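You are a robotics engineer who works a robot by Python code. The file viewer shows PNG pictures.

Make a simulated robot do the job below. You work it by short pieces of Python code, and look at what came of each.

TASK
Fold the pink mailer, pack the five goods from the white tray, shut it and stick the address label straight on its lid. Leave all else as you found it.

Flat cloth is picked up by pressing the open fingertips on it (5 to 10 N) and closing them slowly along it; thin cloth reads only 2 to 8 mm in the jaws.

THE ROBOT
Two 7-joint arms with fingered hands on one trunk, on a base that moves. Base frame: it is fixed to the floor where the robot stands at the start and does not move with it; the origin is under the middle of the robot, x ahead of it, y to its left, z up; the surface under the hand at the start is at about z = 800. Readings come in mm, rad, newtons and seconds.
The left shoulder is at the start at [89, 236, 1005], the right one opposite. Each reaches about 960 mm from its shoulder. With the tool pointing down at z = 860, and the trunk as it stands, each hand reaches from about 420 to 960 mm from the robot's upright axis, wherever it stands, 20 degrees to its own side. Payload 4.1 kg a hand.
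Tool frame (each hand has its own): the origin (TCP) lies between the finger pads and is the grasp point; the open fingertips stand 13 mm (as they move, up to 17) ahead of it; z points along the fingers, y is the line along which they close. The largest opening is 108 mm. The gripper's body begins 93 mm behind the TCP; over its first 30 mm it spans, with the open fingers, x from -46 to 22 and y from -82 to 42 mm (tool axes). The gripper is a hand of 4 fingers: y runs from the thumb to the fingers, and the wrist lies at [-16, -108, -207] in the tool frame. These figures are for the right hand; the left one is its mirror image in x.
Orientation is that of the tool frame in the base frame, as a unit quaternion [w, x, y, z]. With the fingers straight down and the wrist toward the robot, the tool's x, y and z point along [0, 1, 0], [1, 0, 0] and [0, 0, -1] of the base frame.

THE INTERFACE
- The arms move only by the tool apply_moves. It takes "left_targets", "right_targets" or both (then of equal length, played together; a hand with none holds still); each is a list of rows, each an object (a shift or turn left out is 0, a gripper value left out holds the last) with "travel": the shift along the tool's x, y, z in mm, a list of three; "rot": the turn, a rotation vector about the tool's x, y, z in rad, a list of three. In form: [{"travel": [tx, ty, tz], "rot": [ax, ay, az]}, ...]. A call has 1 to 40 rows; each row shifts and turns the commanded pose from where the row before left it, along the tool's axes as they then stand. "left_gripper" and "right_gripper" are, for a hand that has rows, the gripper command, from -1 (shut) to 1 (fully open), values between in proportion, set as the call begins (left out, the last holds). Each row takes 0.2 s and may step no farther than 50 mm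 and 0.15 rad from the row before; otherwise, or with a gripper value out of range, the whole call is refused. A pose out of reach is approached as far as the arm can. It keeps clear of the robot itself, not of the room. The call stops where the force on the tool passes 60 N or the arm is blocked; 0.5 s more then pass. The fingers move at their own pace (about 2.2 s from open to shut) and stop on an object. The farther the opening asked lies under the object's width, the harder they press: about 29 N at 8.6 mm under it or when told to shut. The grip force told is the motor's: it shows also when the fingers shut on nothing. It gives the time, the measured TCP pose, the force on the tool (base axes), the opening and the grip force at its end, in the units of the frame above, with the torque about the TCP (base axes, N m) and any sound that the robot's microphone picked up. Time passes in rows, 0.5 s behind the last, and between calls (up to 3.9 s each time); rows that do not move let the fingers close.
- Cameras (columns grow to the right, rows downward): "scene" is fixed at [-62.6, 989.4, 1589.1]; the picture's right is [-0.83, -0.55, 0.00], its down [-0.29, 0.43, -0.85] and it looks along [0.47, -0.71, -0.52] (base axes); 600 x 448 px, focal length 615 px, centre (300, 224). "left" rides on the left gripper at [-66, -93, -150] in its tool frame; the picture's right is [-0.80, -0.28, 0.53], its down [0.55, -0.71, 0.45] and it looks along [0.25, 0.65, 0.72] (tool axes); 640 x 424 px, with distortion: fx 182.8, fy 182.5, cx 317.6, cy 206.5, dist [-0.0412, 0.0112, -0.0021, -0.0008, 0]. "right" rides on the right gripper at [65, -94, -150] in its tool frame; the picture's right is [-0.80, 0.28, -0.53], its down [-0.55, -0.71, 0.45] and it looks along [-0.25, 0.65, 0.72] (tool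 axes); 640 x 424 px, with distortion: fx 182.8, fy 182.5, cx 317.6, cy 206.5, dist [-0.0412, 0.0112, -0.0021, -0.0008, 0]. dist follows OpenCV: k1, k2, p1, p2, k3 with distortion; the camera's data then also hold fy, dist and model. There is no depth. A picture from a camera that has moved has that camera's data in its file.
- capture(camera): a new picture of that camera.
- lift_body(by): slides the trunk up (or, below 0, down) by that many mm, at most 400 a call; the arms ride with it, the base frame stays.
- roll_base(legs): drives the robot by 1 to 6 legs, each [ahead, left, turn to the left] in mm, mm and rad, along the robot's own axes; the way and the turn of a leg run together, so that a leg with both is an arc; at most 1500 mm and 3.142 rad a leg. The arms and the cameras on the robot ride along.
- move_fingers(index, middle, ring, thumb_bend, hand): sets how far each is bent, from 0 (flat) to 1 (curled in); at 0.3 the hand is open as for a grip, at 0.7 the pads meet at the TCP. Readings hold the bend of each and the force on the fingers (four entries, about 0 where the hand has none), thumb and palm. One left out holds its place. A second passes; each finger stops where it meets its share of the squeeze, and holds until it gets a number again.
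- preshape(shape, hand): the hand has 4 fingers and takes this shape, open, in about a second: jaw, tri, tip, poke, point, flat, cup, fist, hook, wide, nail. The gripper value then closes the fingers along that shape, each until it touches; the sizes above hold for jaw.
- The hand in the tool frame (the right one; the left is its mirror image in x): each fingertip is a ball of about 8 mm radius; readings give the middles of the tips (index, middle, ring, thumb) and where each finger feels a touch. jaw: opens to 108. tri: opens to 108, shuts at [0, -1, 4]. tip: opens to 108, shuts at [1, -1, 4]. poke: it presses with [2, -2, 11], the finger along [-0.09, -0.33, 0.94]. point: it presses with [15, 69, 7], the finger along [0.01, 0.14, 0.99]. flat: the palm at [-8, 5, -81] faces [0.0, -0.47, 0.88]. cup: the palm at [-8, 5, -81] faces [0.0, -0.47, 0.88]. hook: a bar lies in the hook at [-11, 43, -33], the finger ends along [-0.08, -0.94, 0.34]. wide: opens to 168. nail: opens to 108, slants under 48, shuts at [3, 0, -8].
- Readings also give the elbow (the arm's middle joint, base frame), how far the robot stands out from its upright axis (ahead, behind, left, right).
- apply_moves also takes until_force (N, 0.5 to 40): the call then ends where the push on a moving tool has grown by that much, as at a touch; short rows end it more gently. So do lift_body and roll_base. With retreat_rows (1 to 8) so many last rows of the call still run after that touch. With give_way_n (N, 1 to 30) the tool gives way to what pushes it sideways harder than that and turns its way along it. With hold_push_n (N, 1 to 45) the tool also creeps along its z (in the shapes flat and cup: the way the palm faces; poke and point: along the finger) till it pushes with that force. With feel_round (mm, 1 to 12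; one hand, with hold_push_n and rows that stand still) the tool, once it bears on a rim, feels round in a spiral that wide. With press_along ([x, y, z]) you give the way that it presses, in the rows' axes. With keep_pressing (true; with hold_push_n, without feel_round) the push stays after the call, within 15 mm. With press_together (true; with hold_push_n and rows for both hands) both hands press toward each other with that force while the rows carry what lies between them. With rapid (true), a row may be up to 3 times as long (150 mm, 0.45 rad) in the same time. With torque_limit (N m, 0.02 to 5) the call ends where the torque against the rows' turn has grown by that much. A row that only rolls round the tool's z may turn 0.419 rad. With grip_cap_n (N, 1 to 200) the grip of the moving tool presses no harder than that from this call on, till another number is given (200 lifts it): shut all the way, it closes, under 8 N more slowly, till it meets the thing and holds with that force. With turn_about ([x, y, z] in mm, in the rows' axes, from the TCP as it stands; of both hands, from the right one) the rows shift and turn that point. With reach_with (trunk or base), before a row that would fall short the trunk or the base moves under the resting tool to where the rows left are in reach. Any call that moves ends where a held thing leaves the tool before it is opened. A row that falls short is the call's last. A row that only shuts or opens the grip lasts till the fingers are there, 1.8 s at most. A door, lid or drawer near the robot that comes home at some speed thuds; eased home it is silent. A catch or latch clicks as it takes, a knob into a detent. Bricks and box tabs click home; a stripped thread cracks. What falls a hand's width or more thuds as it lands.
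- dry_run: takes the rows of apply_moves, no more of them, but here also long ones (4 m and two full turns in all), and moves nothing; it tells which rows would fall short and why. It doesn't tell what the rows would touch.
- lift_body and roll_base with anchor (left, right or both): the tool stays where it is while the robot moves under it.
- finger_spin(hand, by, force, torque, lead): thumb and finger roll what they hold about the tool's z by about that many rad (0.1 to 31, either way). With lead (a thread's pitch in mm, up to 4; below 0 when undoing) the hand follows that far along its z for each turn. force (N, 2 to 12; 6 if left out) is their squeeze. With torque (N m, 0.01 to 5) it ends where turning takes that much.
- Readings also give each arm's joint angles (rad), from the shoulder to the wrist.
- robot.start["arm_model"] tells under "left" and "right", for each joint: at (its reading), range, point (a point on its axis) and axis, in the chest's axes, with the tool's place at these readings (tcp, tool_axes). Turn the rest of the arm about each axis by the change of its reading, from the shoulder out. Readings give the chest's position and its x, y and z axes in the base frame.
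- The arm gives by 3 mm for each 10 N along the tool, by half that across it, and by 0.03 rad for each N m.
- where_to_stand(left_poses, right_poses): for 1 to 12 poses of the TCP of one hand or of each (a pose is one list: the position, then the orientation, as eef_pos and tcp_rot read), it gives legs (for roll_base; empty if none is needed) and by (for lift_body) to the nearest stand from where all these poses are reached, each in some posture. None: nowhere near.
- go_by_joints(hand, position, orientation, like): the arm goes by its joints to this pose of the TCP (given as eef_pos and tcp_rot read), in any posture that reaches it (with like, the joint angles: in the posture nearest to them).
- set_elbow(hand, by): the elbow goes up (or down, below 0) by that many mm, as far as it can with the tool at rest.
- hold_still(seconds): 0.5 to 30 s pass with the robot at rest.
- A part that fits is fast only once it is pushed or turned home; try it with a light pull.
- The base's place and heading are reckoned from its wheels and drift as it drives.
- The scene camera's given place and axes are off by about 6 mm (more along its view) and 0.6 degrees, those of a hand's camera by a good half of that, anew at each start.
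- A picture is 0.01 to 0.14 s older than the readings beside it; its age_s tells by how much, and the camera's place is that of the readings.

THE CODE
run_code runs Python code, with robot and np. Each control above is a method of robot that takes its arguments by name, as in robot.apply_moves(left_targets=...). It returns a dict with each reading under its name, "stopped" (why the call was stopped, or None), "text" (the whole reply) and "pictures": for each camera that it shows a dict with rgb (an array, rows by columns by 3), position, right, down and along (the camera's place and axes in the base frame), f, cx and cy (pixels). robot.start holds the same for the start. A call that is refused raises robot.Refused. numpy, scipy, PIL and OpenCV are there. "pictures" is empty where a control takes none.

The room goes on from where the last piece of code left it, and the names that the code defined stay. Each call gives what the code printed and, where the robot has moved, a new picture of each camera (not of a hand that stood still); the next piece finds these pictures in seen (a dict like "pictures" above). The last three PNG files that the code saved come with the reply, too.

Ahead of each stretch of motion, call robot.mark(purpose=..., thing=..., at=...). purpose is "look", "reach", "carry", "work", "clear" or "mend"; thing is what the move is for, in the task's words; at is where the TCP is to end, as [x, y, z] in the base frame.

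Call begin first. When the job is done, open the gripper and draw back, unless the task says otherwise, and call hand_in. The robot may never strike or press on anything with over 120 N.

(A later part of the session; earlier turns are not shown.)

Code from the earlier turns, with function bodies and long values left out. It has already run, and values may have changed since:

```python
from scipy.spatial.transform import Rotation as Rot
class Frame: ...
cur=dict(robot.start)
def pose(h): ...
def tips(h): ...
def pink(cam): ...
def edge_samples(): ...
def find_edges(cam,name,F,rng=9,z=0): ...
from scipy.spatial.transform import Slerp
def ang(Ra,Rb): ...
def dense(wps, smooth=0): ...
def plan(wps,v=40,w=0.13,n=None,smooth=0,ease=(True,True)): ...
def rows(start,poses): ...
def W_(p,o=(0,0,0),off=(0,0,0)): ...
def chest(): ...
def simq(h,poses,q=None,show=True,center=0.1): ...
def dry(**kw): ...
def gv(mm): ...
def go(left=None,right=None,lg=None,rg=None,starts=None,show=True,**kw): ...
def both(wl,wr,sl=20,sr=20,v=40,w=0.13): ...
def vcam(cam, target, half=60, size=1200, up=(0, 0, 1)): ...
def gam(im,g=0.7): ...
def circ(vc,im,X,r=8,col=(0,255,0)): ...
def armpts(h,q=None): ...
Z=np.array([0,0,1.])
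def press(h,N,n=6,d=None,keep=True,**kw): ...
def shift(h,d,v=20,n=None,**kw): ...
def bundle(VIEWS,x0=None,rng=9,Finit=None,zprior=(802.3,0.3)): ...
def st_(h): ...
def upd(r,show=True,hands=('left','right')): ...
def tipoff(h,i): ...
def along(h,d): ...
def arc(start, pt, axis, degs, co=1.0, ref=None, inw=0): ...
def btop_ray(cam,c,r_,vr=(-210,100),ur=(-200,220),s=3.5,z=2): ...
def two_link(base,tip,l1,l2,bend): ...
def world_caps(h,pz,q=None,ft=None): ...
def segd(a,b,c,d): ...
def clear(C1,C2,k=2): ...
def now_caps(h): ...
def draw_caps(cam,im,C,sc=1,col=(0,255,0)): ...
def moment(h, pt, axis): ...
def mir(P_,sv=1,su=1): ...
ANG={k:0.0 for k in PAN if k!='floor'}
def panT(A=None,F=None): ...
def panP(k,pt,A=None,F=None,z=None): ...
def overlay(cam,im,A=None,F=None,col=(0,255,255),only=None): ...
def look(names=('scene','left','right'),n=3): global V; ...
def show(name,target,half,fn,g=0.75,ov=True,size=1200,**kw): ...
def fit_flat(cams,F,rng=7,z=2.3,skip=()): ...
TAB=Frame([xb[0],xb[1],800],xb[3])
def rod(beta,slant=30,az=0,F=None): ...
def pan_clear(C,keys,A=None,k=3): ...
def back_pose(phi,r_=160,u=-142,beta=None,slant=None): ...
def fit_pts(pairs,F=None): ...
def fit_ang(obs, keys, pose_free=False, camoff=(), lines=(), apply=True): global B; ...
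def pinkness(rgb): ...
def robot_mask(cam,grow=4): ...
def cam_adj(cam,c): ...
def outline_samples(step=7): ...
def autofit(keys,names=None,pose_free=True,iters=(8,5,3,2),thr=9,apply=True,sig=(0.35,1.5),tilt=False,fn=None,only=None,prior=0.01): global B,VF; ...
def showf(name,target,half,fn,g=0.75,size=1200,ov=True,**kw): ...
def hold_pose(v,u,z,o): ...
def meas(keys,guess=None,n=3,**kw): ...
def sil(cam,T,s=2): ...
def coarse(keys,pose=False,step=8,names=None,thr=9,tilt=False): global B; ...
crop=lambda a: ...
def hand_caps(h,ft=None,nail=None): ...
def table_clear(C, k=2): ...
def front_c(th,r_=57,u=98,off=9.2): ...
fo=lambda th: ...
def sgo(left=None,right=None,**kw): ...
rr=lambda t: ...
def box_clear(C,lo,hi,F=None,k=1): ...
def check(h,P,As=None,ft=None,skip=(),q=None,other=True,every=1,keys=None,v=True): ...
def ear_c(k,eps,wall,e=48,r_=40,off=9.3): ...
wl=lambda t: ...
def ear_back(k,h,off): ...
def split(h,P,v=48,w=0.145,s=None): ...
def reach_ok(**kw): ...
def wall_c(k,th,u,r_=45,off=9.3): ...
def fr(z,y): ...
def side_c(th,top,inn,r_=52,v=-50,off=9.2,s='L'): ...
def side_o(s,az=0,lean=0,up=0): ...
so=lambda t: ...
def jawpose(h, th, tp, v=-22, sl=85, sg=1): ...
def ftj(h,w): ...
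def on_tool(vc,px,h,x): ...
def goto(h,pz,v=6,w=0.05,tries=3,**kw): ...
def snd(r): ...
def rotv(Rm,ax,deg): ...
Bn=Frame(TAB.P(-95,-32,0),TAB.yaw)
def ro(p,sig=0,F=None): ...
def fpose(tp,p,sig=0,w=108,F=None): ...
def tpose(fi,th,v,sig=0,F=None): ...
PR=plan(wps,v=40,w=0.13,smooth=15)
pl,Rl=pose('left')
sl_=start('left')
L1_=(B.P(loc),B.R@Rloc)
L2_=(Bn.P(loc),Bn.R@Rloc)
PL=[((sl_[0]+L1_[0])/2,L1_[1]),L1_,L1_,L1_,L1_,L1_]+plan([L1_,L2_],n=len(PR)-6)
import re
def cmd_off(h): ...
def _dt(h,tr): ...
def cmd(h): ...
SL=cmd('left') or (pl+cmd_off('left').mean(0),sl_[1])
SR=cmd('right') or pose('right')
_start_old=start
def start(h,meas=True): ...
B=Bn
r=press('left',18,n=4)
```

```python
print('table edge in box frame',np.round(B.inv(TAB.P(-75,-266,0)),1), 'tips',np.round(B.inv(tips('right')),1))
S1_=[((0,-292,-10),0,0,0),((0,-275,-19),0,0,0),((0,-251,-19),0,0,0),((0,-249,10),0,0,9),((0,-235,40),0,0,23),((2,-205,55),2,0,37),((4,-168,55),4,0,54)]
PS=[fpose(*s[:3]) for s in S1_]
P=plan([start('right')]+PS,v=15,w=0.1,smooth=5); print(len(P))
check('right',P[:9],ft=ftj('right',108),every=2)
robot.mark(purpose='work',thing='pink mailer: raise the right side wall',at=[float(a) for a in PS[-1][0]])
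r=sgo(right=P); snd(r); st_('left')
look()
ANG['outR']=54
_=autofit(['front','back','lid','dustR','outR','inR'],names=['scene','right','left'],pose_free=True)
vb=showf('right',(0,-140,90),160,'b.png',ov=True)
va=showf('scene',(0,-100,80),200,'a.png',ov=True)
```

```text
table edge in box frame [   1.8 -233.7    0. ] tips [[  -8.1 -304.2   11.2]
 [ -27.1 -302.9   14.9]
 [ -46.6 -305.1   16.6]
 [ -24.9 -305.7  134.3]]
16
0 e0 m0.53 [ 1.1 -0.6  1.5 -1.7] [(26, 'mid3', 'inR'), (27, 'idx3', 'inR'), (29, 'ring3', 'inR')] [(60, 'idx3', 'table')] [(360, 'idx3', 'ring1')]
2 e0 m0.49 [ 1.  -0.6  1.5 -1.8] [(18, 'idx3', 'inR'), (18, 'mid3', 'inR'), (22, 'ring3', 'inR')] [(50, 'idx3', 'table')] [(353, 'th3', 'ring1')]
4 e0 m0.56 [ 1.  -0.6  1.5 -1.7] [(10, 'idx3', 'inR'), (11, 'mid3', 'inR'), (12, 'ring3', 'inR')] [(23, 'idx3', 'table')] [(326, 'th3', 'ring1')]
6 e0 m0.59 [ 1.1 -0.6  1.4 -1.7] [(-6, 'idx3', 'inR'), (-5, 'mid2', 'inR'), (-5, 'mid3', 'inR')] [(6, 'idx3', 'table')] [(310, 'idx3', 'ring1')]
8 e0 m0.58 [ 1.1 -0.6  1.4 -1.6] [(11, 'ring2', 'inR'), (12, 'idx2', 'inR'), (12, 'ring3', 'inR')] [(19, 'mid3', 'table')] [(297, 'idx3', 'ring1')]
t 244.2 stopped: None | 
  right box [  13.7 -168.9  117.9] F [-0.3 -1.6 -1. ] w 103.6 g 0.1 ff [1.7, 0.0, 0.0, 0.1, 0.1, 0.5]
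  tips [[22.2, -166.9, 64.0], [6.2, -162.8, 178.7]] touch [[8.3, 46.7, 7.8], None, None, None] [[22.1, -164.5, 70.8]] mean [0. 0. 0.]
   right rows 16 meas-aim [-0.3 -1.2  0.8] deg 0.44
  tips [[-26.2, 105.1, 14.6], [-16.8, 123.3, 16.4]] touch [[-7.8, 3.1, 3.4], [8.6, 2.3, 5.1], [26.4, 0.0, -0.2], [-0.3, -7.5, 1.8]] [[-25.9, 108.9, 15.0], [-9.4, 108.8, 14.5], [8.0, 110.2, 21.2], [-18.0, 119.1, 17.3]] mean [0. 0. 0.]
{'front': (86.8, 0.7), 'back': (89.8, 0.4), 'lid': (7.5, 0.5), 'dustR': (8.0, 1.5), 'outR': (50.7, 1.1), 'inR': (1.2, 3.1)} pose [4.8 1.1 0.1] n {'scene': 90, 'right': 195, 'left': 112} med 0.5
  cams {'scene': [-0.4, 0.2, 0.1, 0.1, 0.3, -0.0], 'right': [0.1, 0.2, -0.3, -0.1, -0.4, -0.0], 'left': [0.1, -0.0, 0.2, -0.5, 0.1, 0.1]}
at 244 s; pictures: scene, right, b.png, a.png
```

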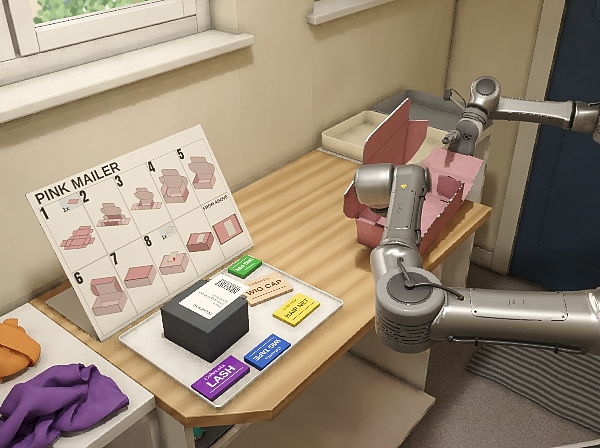

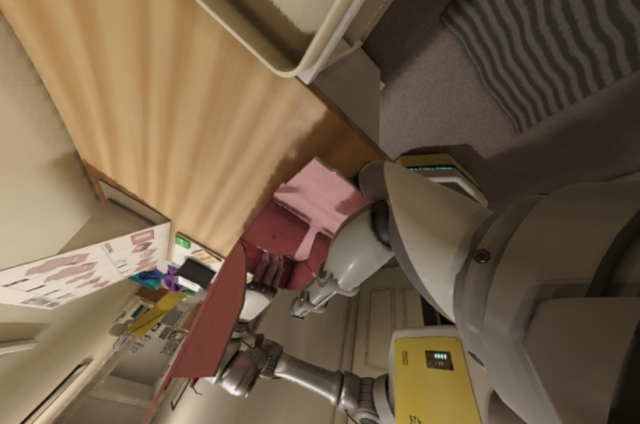

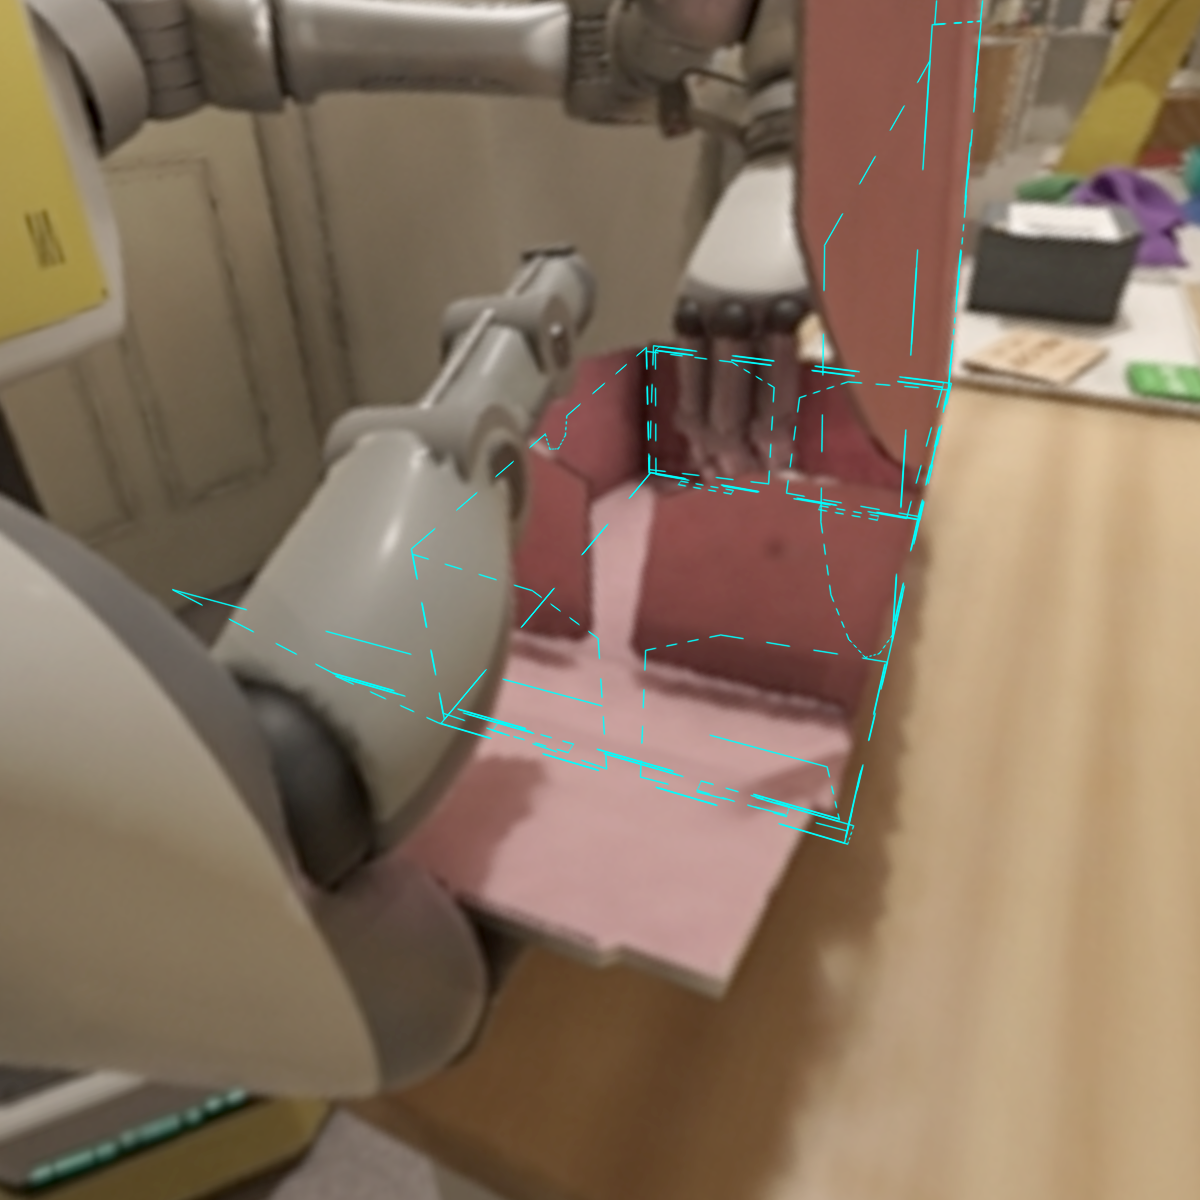

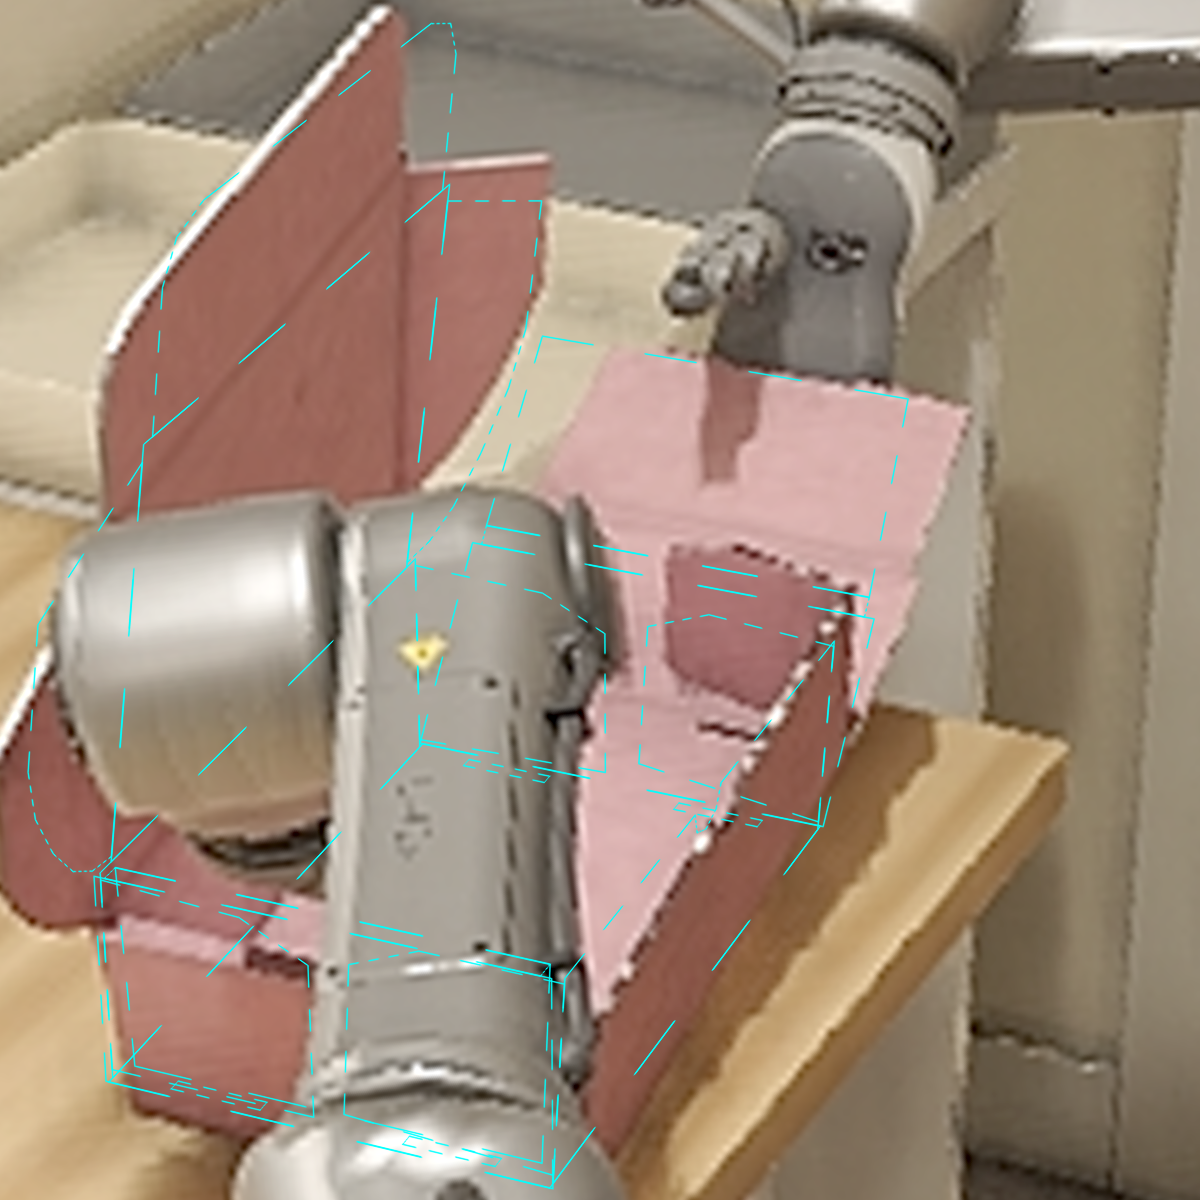

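```python
B=Frame(TAB.P(-88.7,-32.0,0),TAB.yaw+2.94); ANG.update(front=85,back=85,lid=14,dustR=25,outR=54,inR=0)
def lj(tilt,sl=90):
    return rotv(side_o(sl),(1,0,0),-tilt)   # tilt>0: wrist low (outward)
Rh=lj(-7,88); fL=ftj('left',100)
print(np.round(B.R.T@Rh,2))
def lp(u,z,v=-10): return (B.P(v,u,z),Rh)
print(np.round(B.inv(lp(110,22)[0]+fL@Rh.T),1))
s=start('left'); print(np.round(B.inv(s[0]),1))
p0,R0_=pose('left')
Pu=[(p0-Z*3,R0_),(p0+Z*2,R0_)]+plan([(p0+Z*2,R0_),lp(111,40)],n=7)
Pd=[lp(110,z) for z in np.linspace(36,16,6)]
check('left',[Pu[-1],Pd[-2]],ft=fL)
robot.mark(purpose='mend',thing='pink mailer: press its floor down',at=[float(a) for a in lp(110,22)[0]])
assert reach_ok(left=Pu+Pd)
r=go(left=Pu,lg=100,starts={'left':s}); snd(r); print(np.round(B.inv(tips('left')),1)); st_('right')
look()
va=show('scene',(0,-60,80),200,'a.png',ov=True)
vc=show('left',(0,40,40),160,'c.png',ov=True)
```

```text
[[ 1.   -0.    0.03]
 [-0.   -0.99  0.12]
 [ 0.03 -0.12 -0.99]]
[[-1.880e+01  5.390e+01  1.070e+01]
 [ 1.000e-01  5.290e+01  1.130e+01]
 [ 1.800e+01  5.230e+01  1.590e+01]
 [-3.500e+00  1.679e+02  2.720e+01]]
[-17.8 111.8  10.3]
0 e0 m0.78 [ 1.7  1.8 -1.2 -0.4] [(18, 'flange', 'dustL'), (18, 'idx3', 'floor'), (19, 'mid3', 'floor')] [(21, 'idx3', 'table')] [(196, 'ring2', 'idx3')]
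1 e0 m0.80 [ 1.7  1.7 -1.2 -0.4] [(-2, 'idx3', 'floor'), (-1, 'mid3', 'floor'), (4, 'ring3', 'floor')] [(1, 'idx3', 'table')] [(197, 'ring2', 'idx3')]
t 246.7 stopped: None | 
  left box [ -9.2 110.2  39.1] F [-0.8  0.3 -0.1] w 100.5 g 0.1 ff [0.1, 0.0, 0.1, 0.1, 0.1, 0.1]
  tips [[-17.7, 53.7, 27.5], [-1.5, 166.6, 43.2]] touch None [] mean [0. 0. 0.]
   left rows 9 meas-aim [ 0.8 -0.8 -0.9] deg 0.24
[[-17.7  53.7  27.5]
 [  0.6  53.3  28.1]
 [ 19.5  51.9  33. ]
 [ -1.5 166.6  43.2]]
  tips [[23.6, -167.7, 55.3], [6.6, -161.5, 177.2]] touch None [] mean [0. 0. 0.]
at 247 s; pictures: scene, left, a.png, c.png
```

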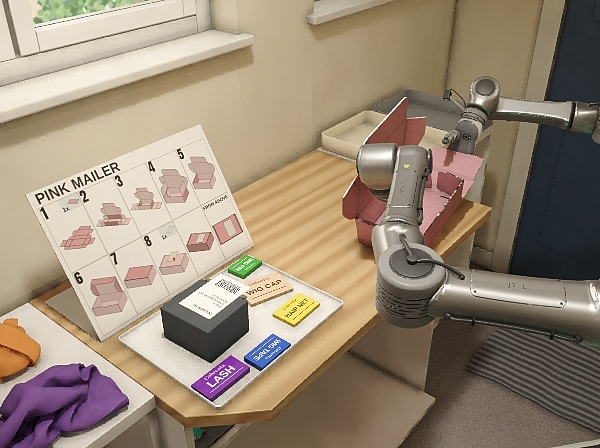

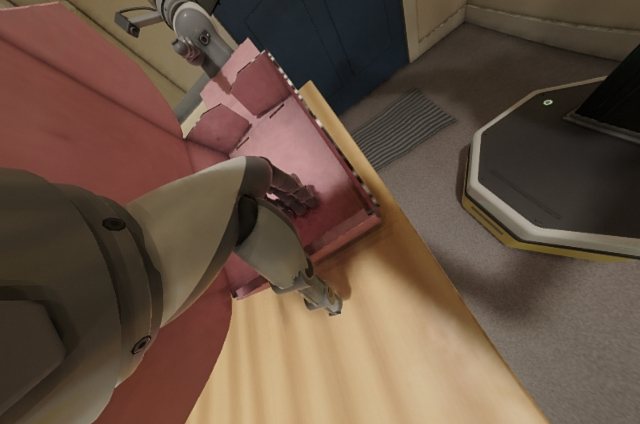

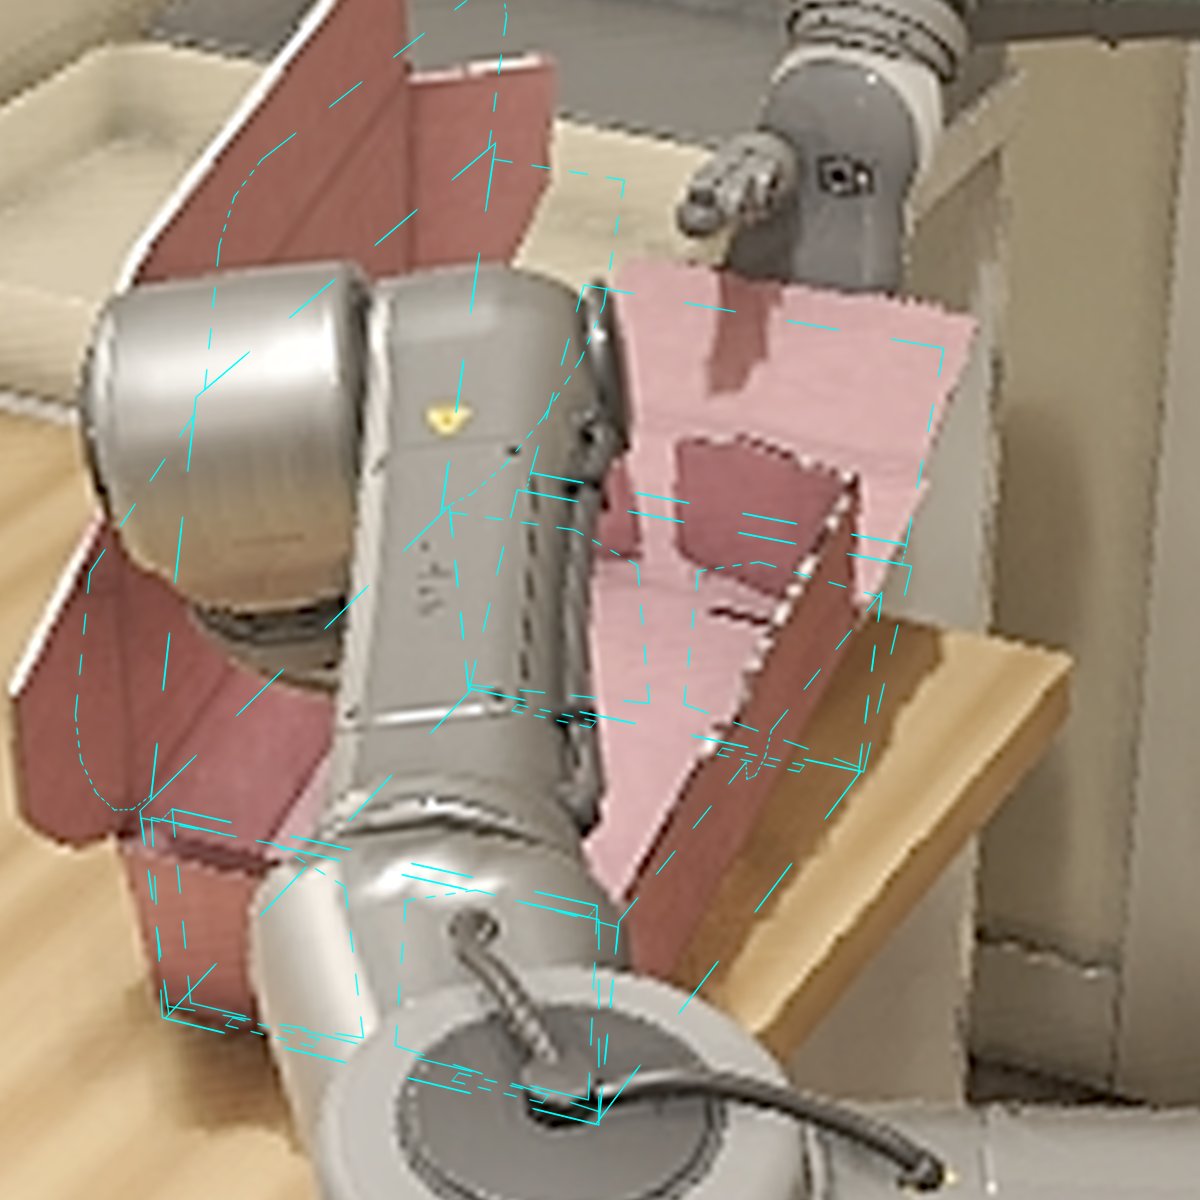

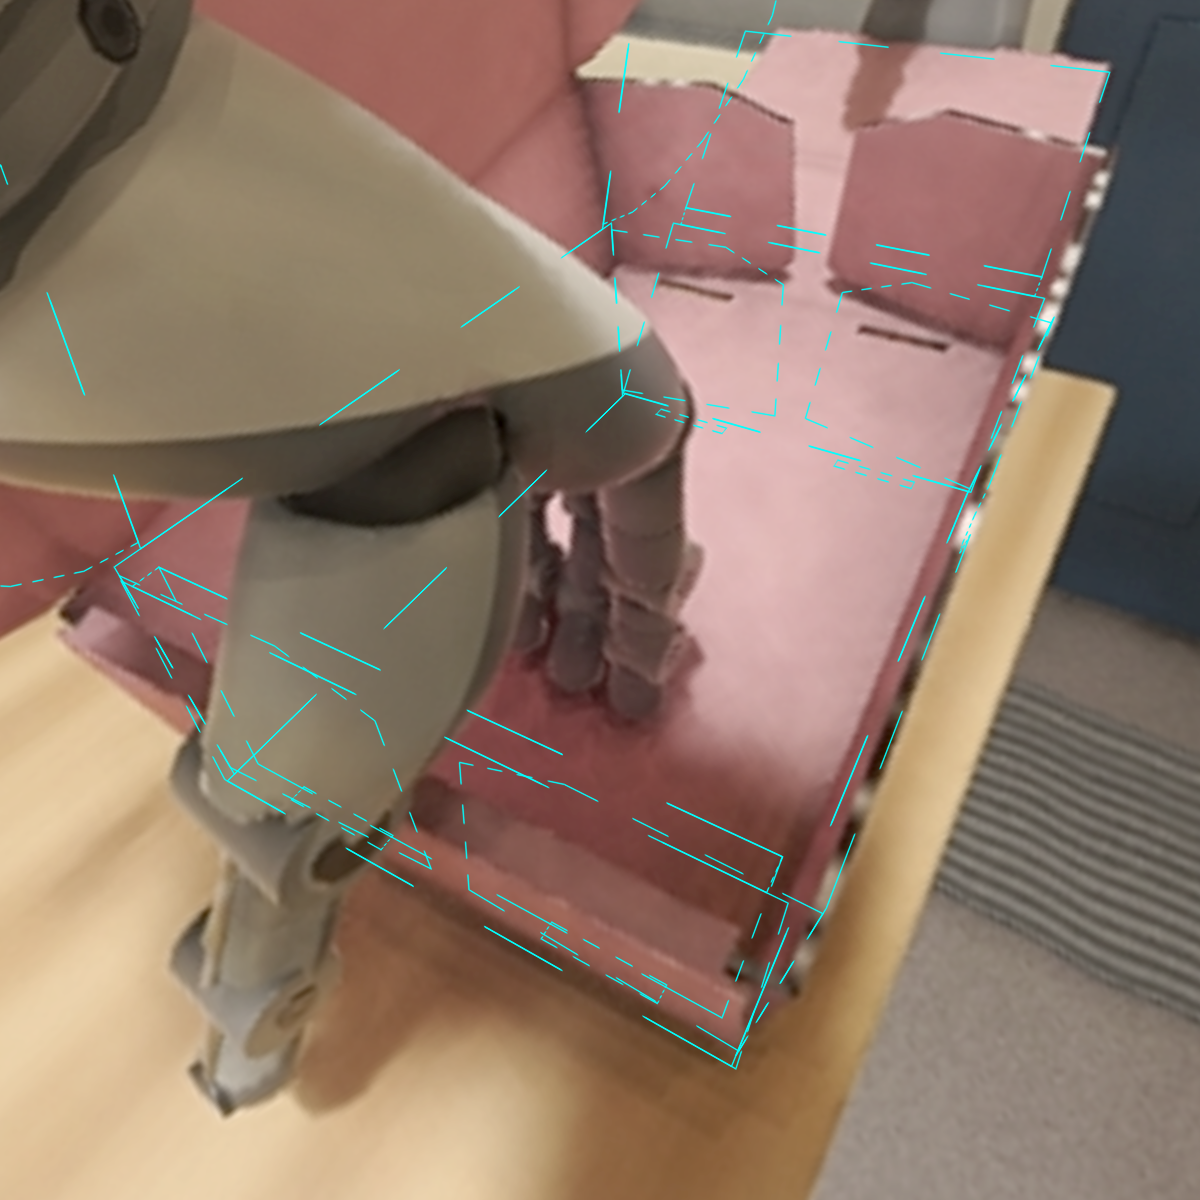

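```python
Pd=[lp(110,z) for z in (36,32.5,29,26,23.5,21.5,20,18.5)]
r=sgo(left=Pd,until_force=12); snd(r); st_('right')
r=press('left',14,n=4); snd(r); st_('right'); print(np.round(B.inv(tips('left')),1),cur['left_bend'])
look()
_=autofit(['front','back','lid','dustR','outR','inR'],names=['scene','right','left'],pose_free=True)
print(np.round(TAB.inv(B.o),1), round(B.yaw-TAB.yaw,2))
vb=showf('right',(0,-140,90),160,'b.png',ov=True)
va=showf('scene',(0,-100,80),200,'a.png',ov=True)
vc=showf('left',(0,40,40),160,'c.png',ov=True)
```

```text
t 248.5 stopped: stopped in row 7 (left hand): the force on the tool changed by as much as was asked; the commanded pose now lies on the row's line, as far along as the tool got | 
  left box [ -8.3 109.1  30.4] F [-0.9  0.4  3.3] w 100.4 g 0.1 ff [0.0, 3.9, 0.0, 0.1, 0.0, 0.0]
  tips [[-17.1, 52.2, 20.4], [-1.1, 167.4, 33.9]] touch [None, [4.7, 59.0, 13.1], None, None] [[-3.1, 51.8, 11.3]] mean [0. 0. 0.]
   left rows 8 meas-aim [ 1.7 -0.9 11.9] deg 0.9
TXT ["stopped in row 7 (left hand): the force on the tool changed by as much as was asked; the commanded pose now lies on the row's line, as far along as the tool got"]
  tips [[23.3, -169.5, 54.2], [7.5, -163.4, 176.3]] touch [[8.5, 55.4, 7.0], [-9.4, 54.4, 6.2], None, None] [[23.5, -166.1, 59.8], [5.6, -166.8, 60.8]] mean [0. 0. 0.]
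t 249.8 stopped: None | 
  left box [ -9.  108.2  28.4] F [-1.   3.  12.8] w 99.5 g 0.0 ff [2.4, 9.5, 0.1, 0.0, 0.1, 0.0]
  tips [[-17.6, 50.8, 18.5], [-1.8, 166.6, 31.0]] touch [[-13.1, 64.2, 10.3], [5.2, 58.2, 12.0], None, None] [[-21.6, 45.3, 11.8], [-3.3, 51.3, 11.4]] mean [-1.65  1.55 10.11]
   left rows 4 meas-aim [-0.7 -0.8 -2. ] deg 0.92
  tips [[22.9, -169.7, 54.1], [6.2, -162.8, 176.8]] touch [[9.5, 56.0, 7.5], [-9.8, 57.3, 7.1], None, None] [[23.3, -164.9, 59.6], [4.0, -165.4, 58.3]] mean [ 0.44 -0.26 -2.58]
[[-17.6  50.8  18.5]
 [  1.9  51.3  19.8]
 [ 19.7  49.7  24.5]
 [ -1.8 166.6  31. ]] [0.33, 0.34, 0.33, 0.32]
{'front': (86.7, 0.4), 'back': (85.3, 0.6), 'lid': (12.8, 0.7), 'dustR': (17.6, 1.6), 'outR': (48.2, 5.1), 'inR': (13.9, 16.0)} pose [ 1.5 -3.   0.4] n {'scene': 112, 'right': 159, 'left': 104} med 0.51
  cams {'scene': [-0.3, 0.2, 0.1, 0.2, 0.2, -0.0], 'right': [0.0, 0.2, -0.0, 0.3, -0.3, 0.1], 'left': [-0.1, -0.1, -0.0, -0.6, 0.6, 0.1]}
[-87.1 -34.9   0. ] 3.34
at 250 s; pictures: scene, left, b.png, a.png, c.png
```

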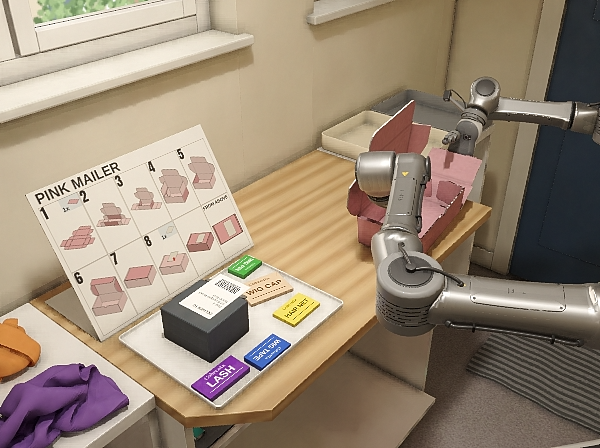

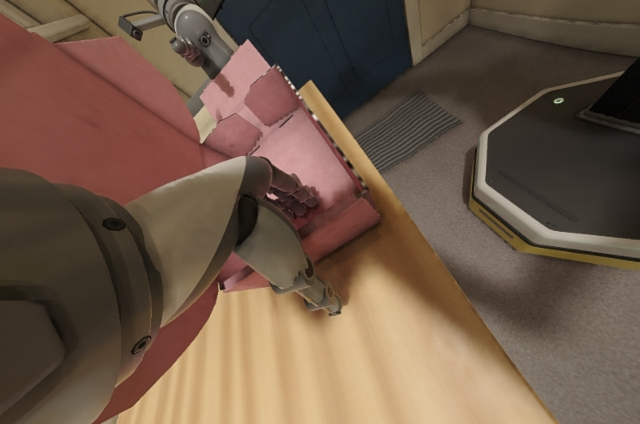

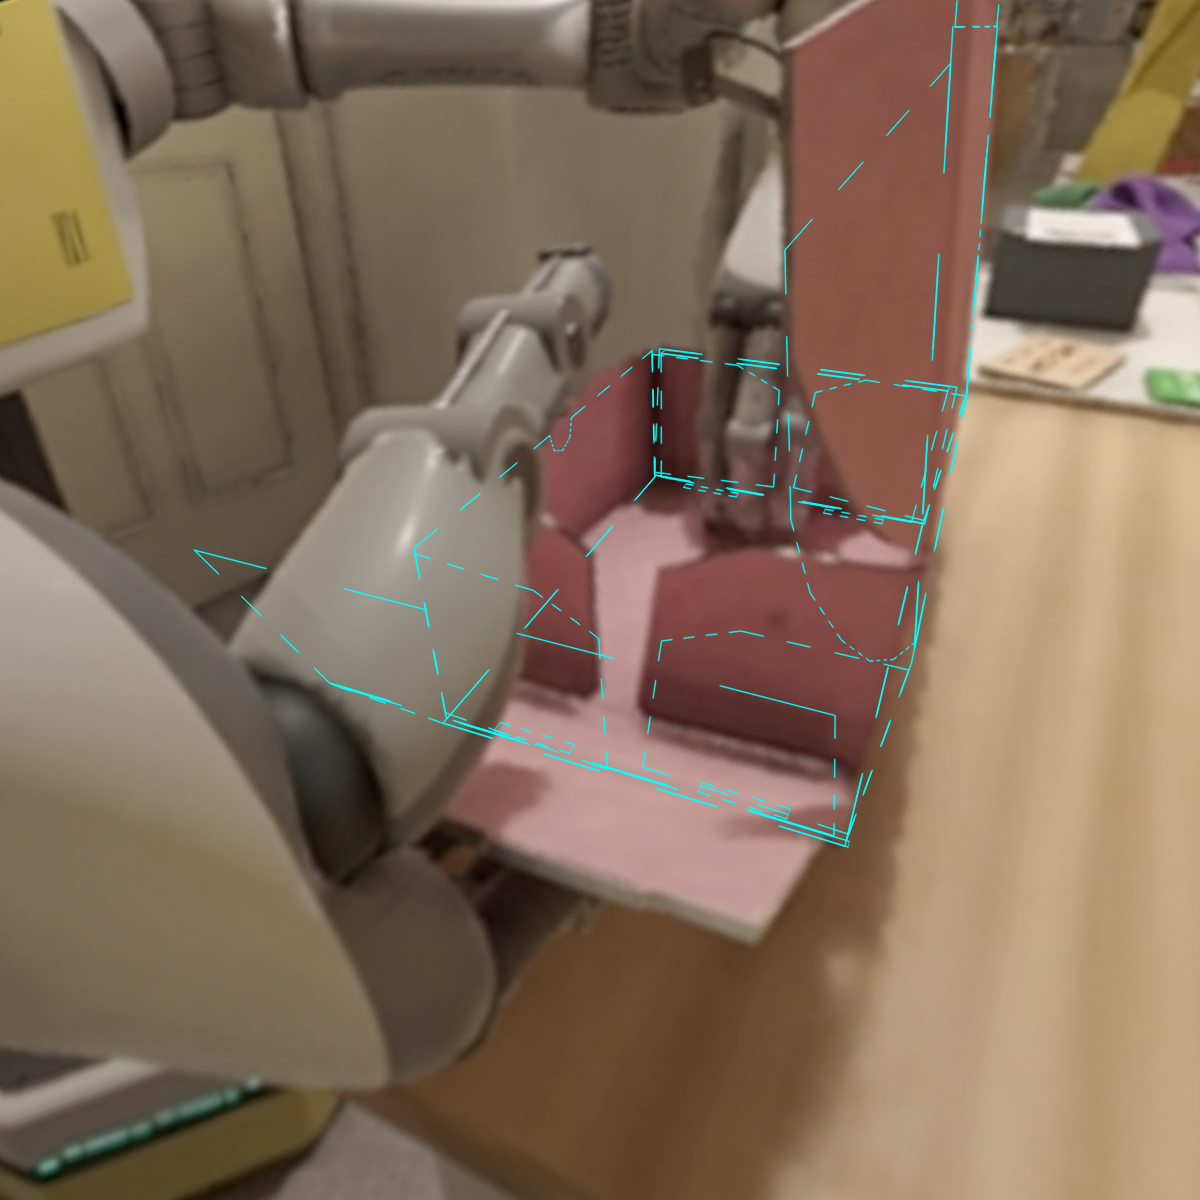

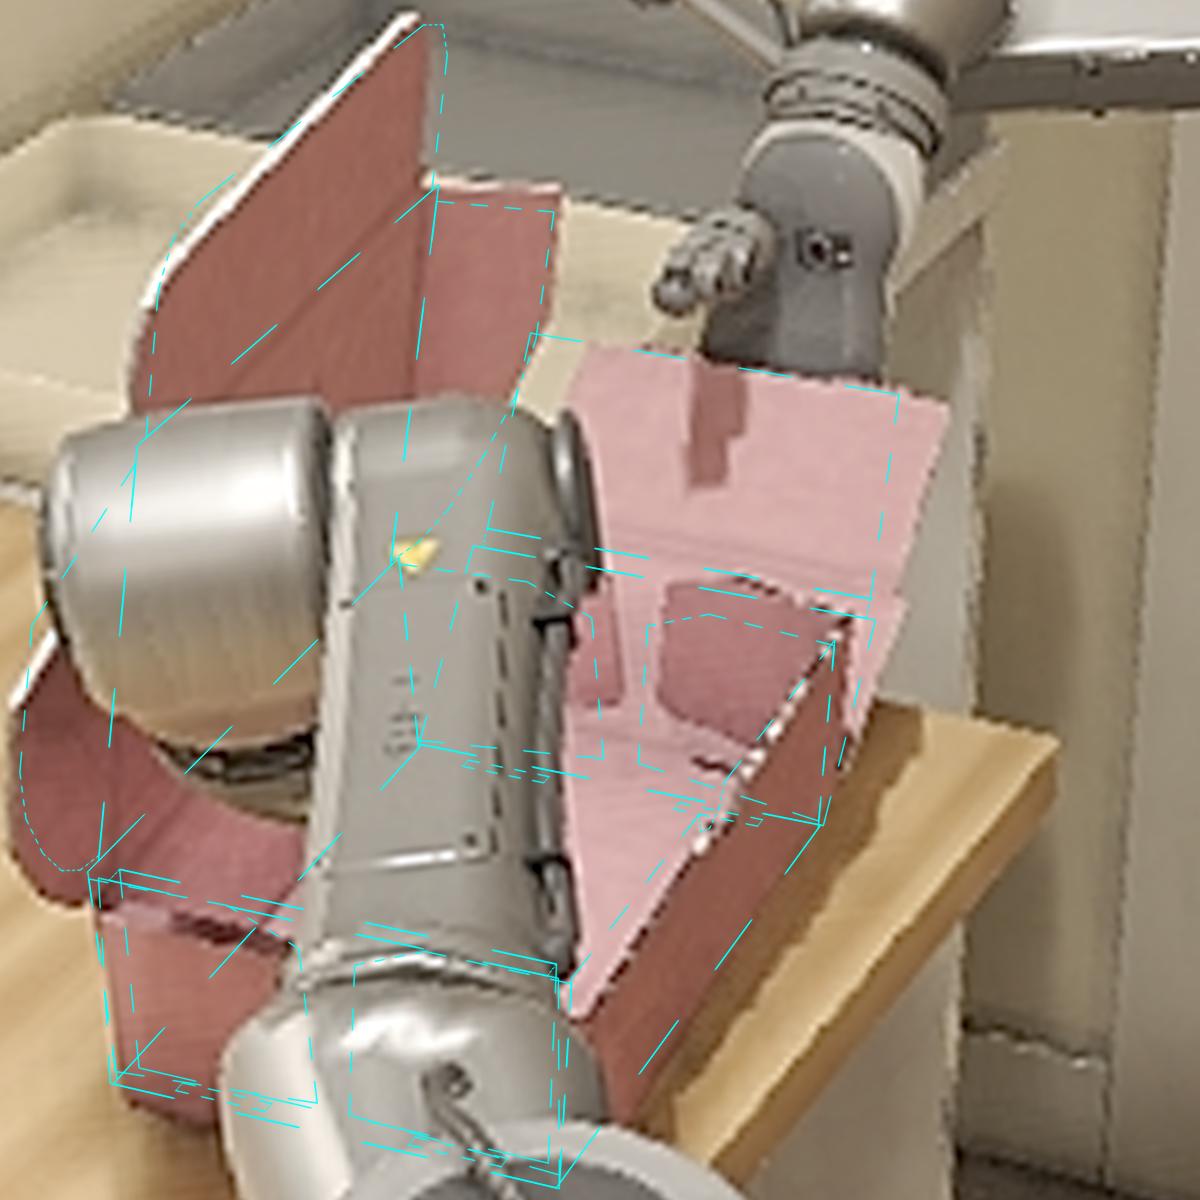

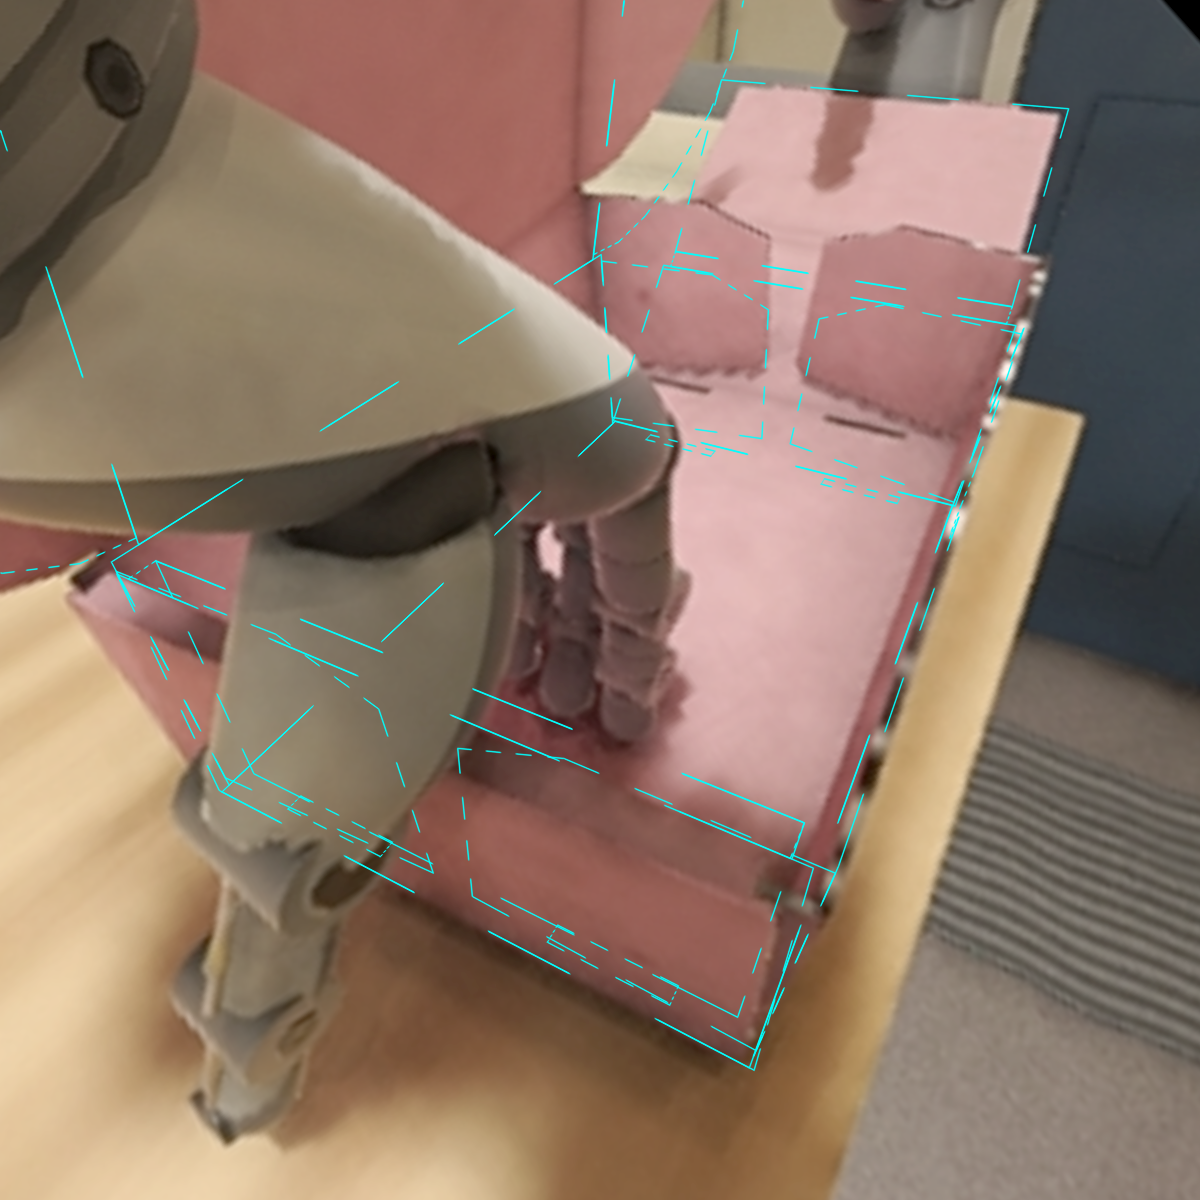

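```python
B=Frame(TAB.P(-88.7,-32.0,0),TAB.yaw+2.94); ANG.update(front=85,back=85,lid=14,dustR=25,outR=54,inR=0)
r=press('left',22,n=6); snd(r); st_('right'); print(np.round(B.inv(tips('left')),1),cur['left_bend'])
look()
_=autofit(['front','back','lid','dustR','outR'],names=['scene','right','left'],pose_free=True)
print(np.round(TAB.inv(B.o),1), round(B.yaw-TAB.yaw,2))
vb=showf('right',(0,-140,90),160,'b.png',ov=True)
va=showf('scene',(0,-100,80),200,'a.png',ov=True)
vc=showf('left',(0,40,40),160,'c.png',ov=True)
```

```text
t 251.5 stopped: None | 
  left box [ -8.  105.8  17.9] F [-1.7  4.1 16.5] w 99.9 g 0.1 ff [0.1, 16.7, 0.0, 0.0, 0.0, 0.1]
  tips [[-16.8, 48.1, 9.5], [-0.7, 164.2, 18.9]] touch [None, [4.7, 58.8, 11.7], None, None] [[-2.9, 47.8, 2.7]] mean [-1.57  3.63 12.67]
   left rows 6 meas-aim [  0.9  -2.5 -10.5] deg 1.63
  tips [[22.5, -166.1, 64.3], [7.2, -162.8, 177.8]] touch [[7.7, 49.7, 11.1], None, None, None] [[22.5, -160.7, 66.7]] mean [ 0.17 -0.91 -1.89]
[[-16.8  48.1   9.5]
 [  2.7  48.6  11. ]
 [ 20.5  47.1  15.7]
 [ -0.7 164.2  18.9]] [0.33, 0.33, 0.33, 0.32]
{'front': (84.5, 0.3), 'back': (85.2, 0.4), 'lid': (13.6, 0.5), 'dustR': (23.4, 0.8), 'outR': (61.6, 1.0)} pose [ 3.1 -2.5  1. ] n {'scene': 178, 'right': 166, 'left': 120} med 0.37
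  cams {'scene': [-0.0, 0.0, -0.0, 0.0, 0.0, -0.0], 'right': [-0.0, 0.2, -0.0, 0.0, 0.1, -0.0], 'left': [-0.1, 0.0, 0.3, 0.0, 0.2, 0.2]}
[-85.5 -34.3   0. ] 3.9
at 252 s; pictures: scene, left, b.png, a.png, c.png
```

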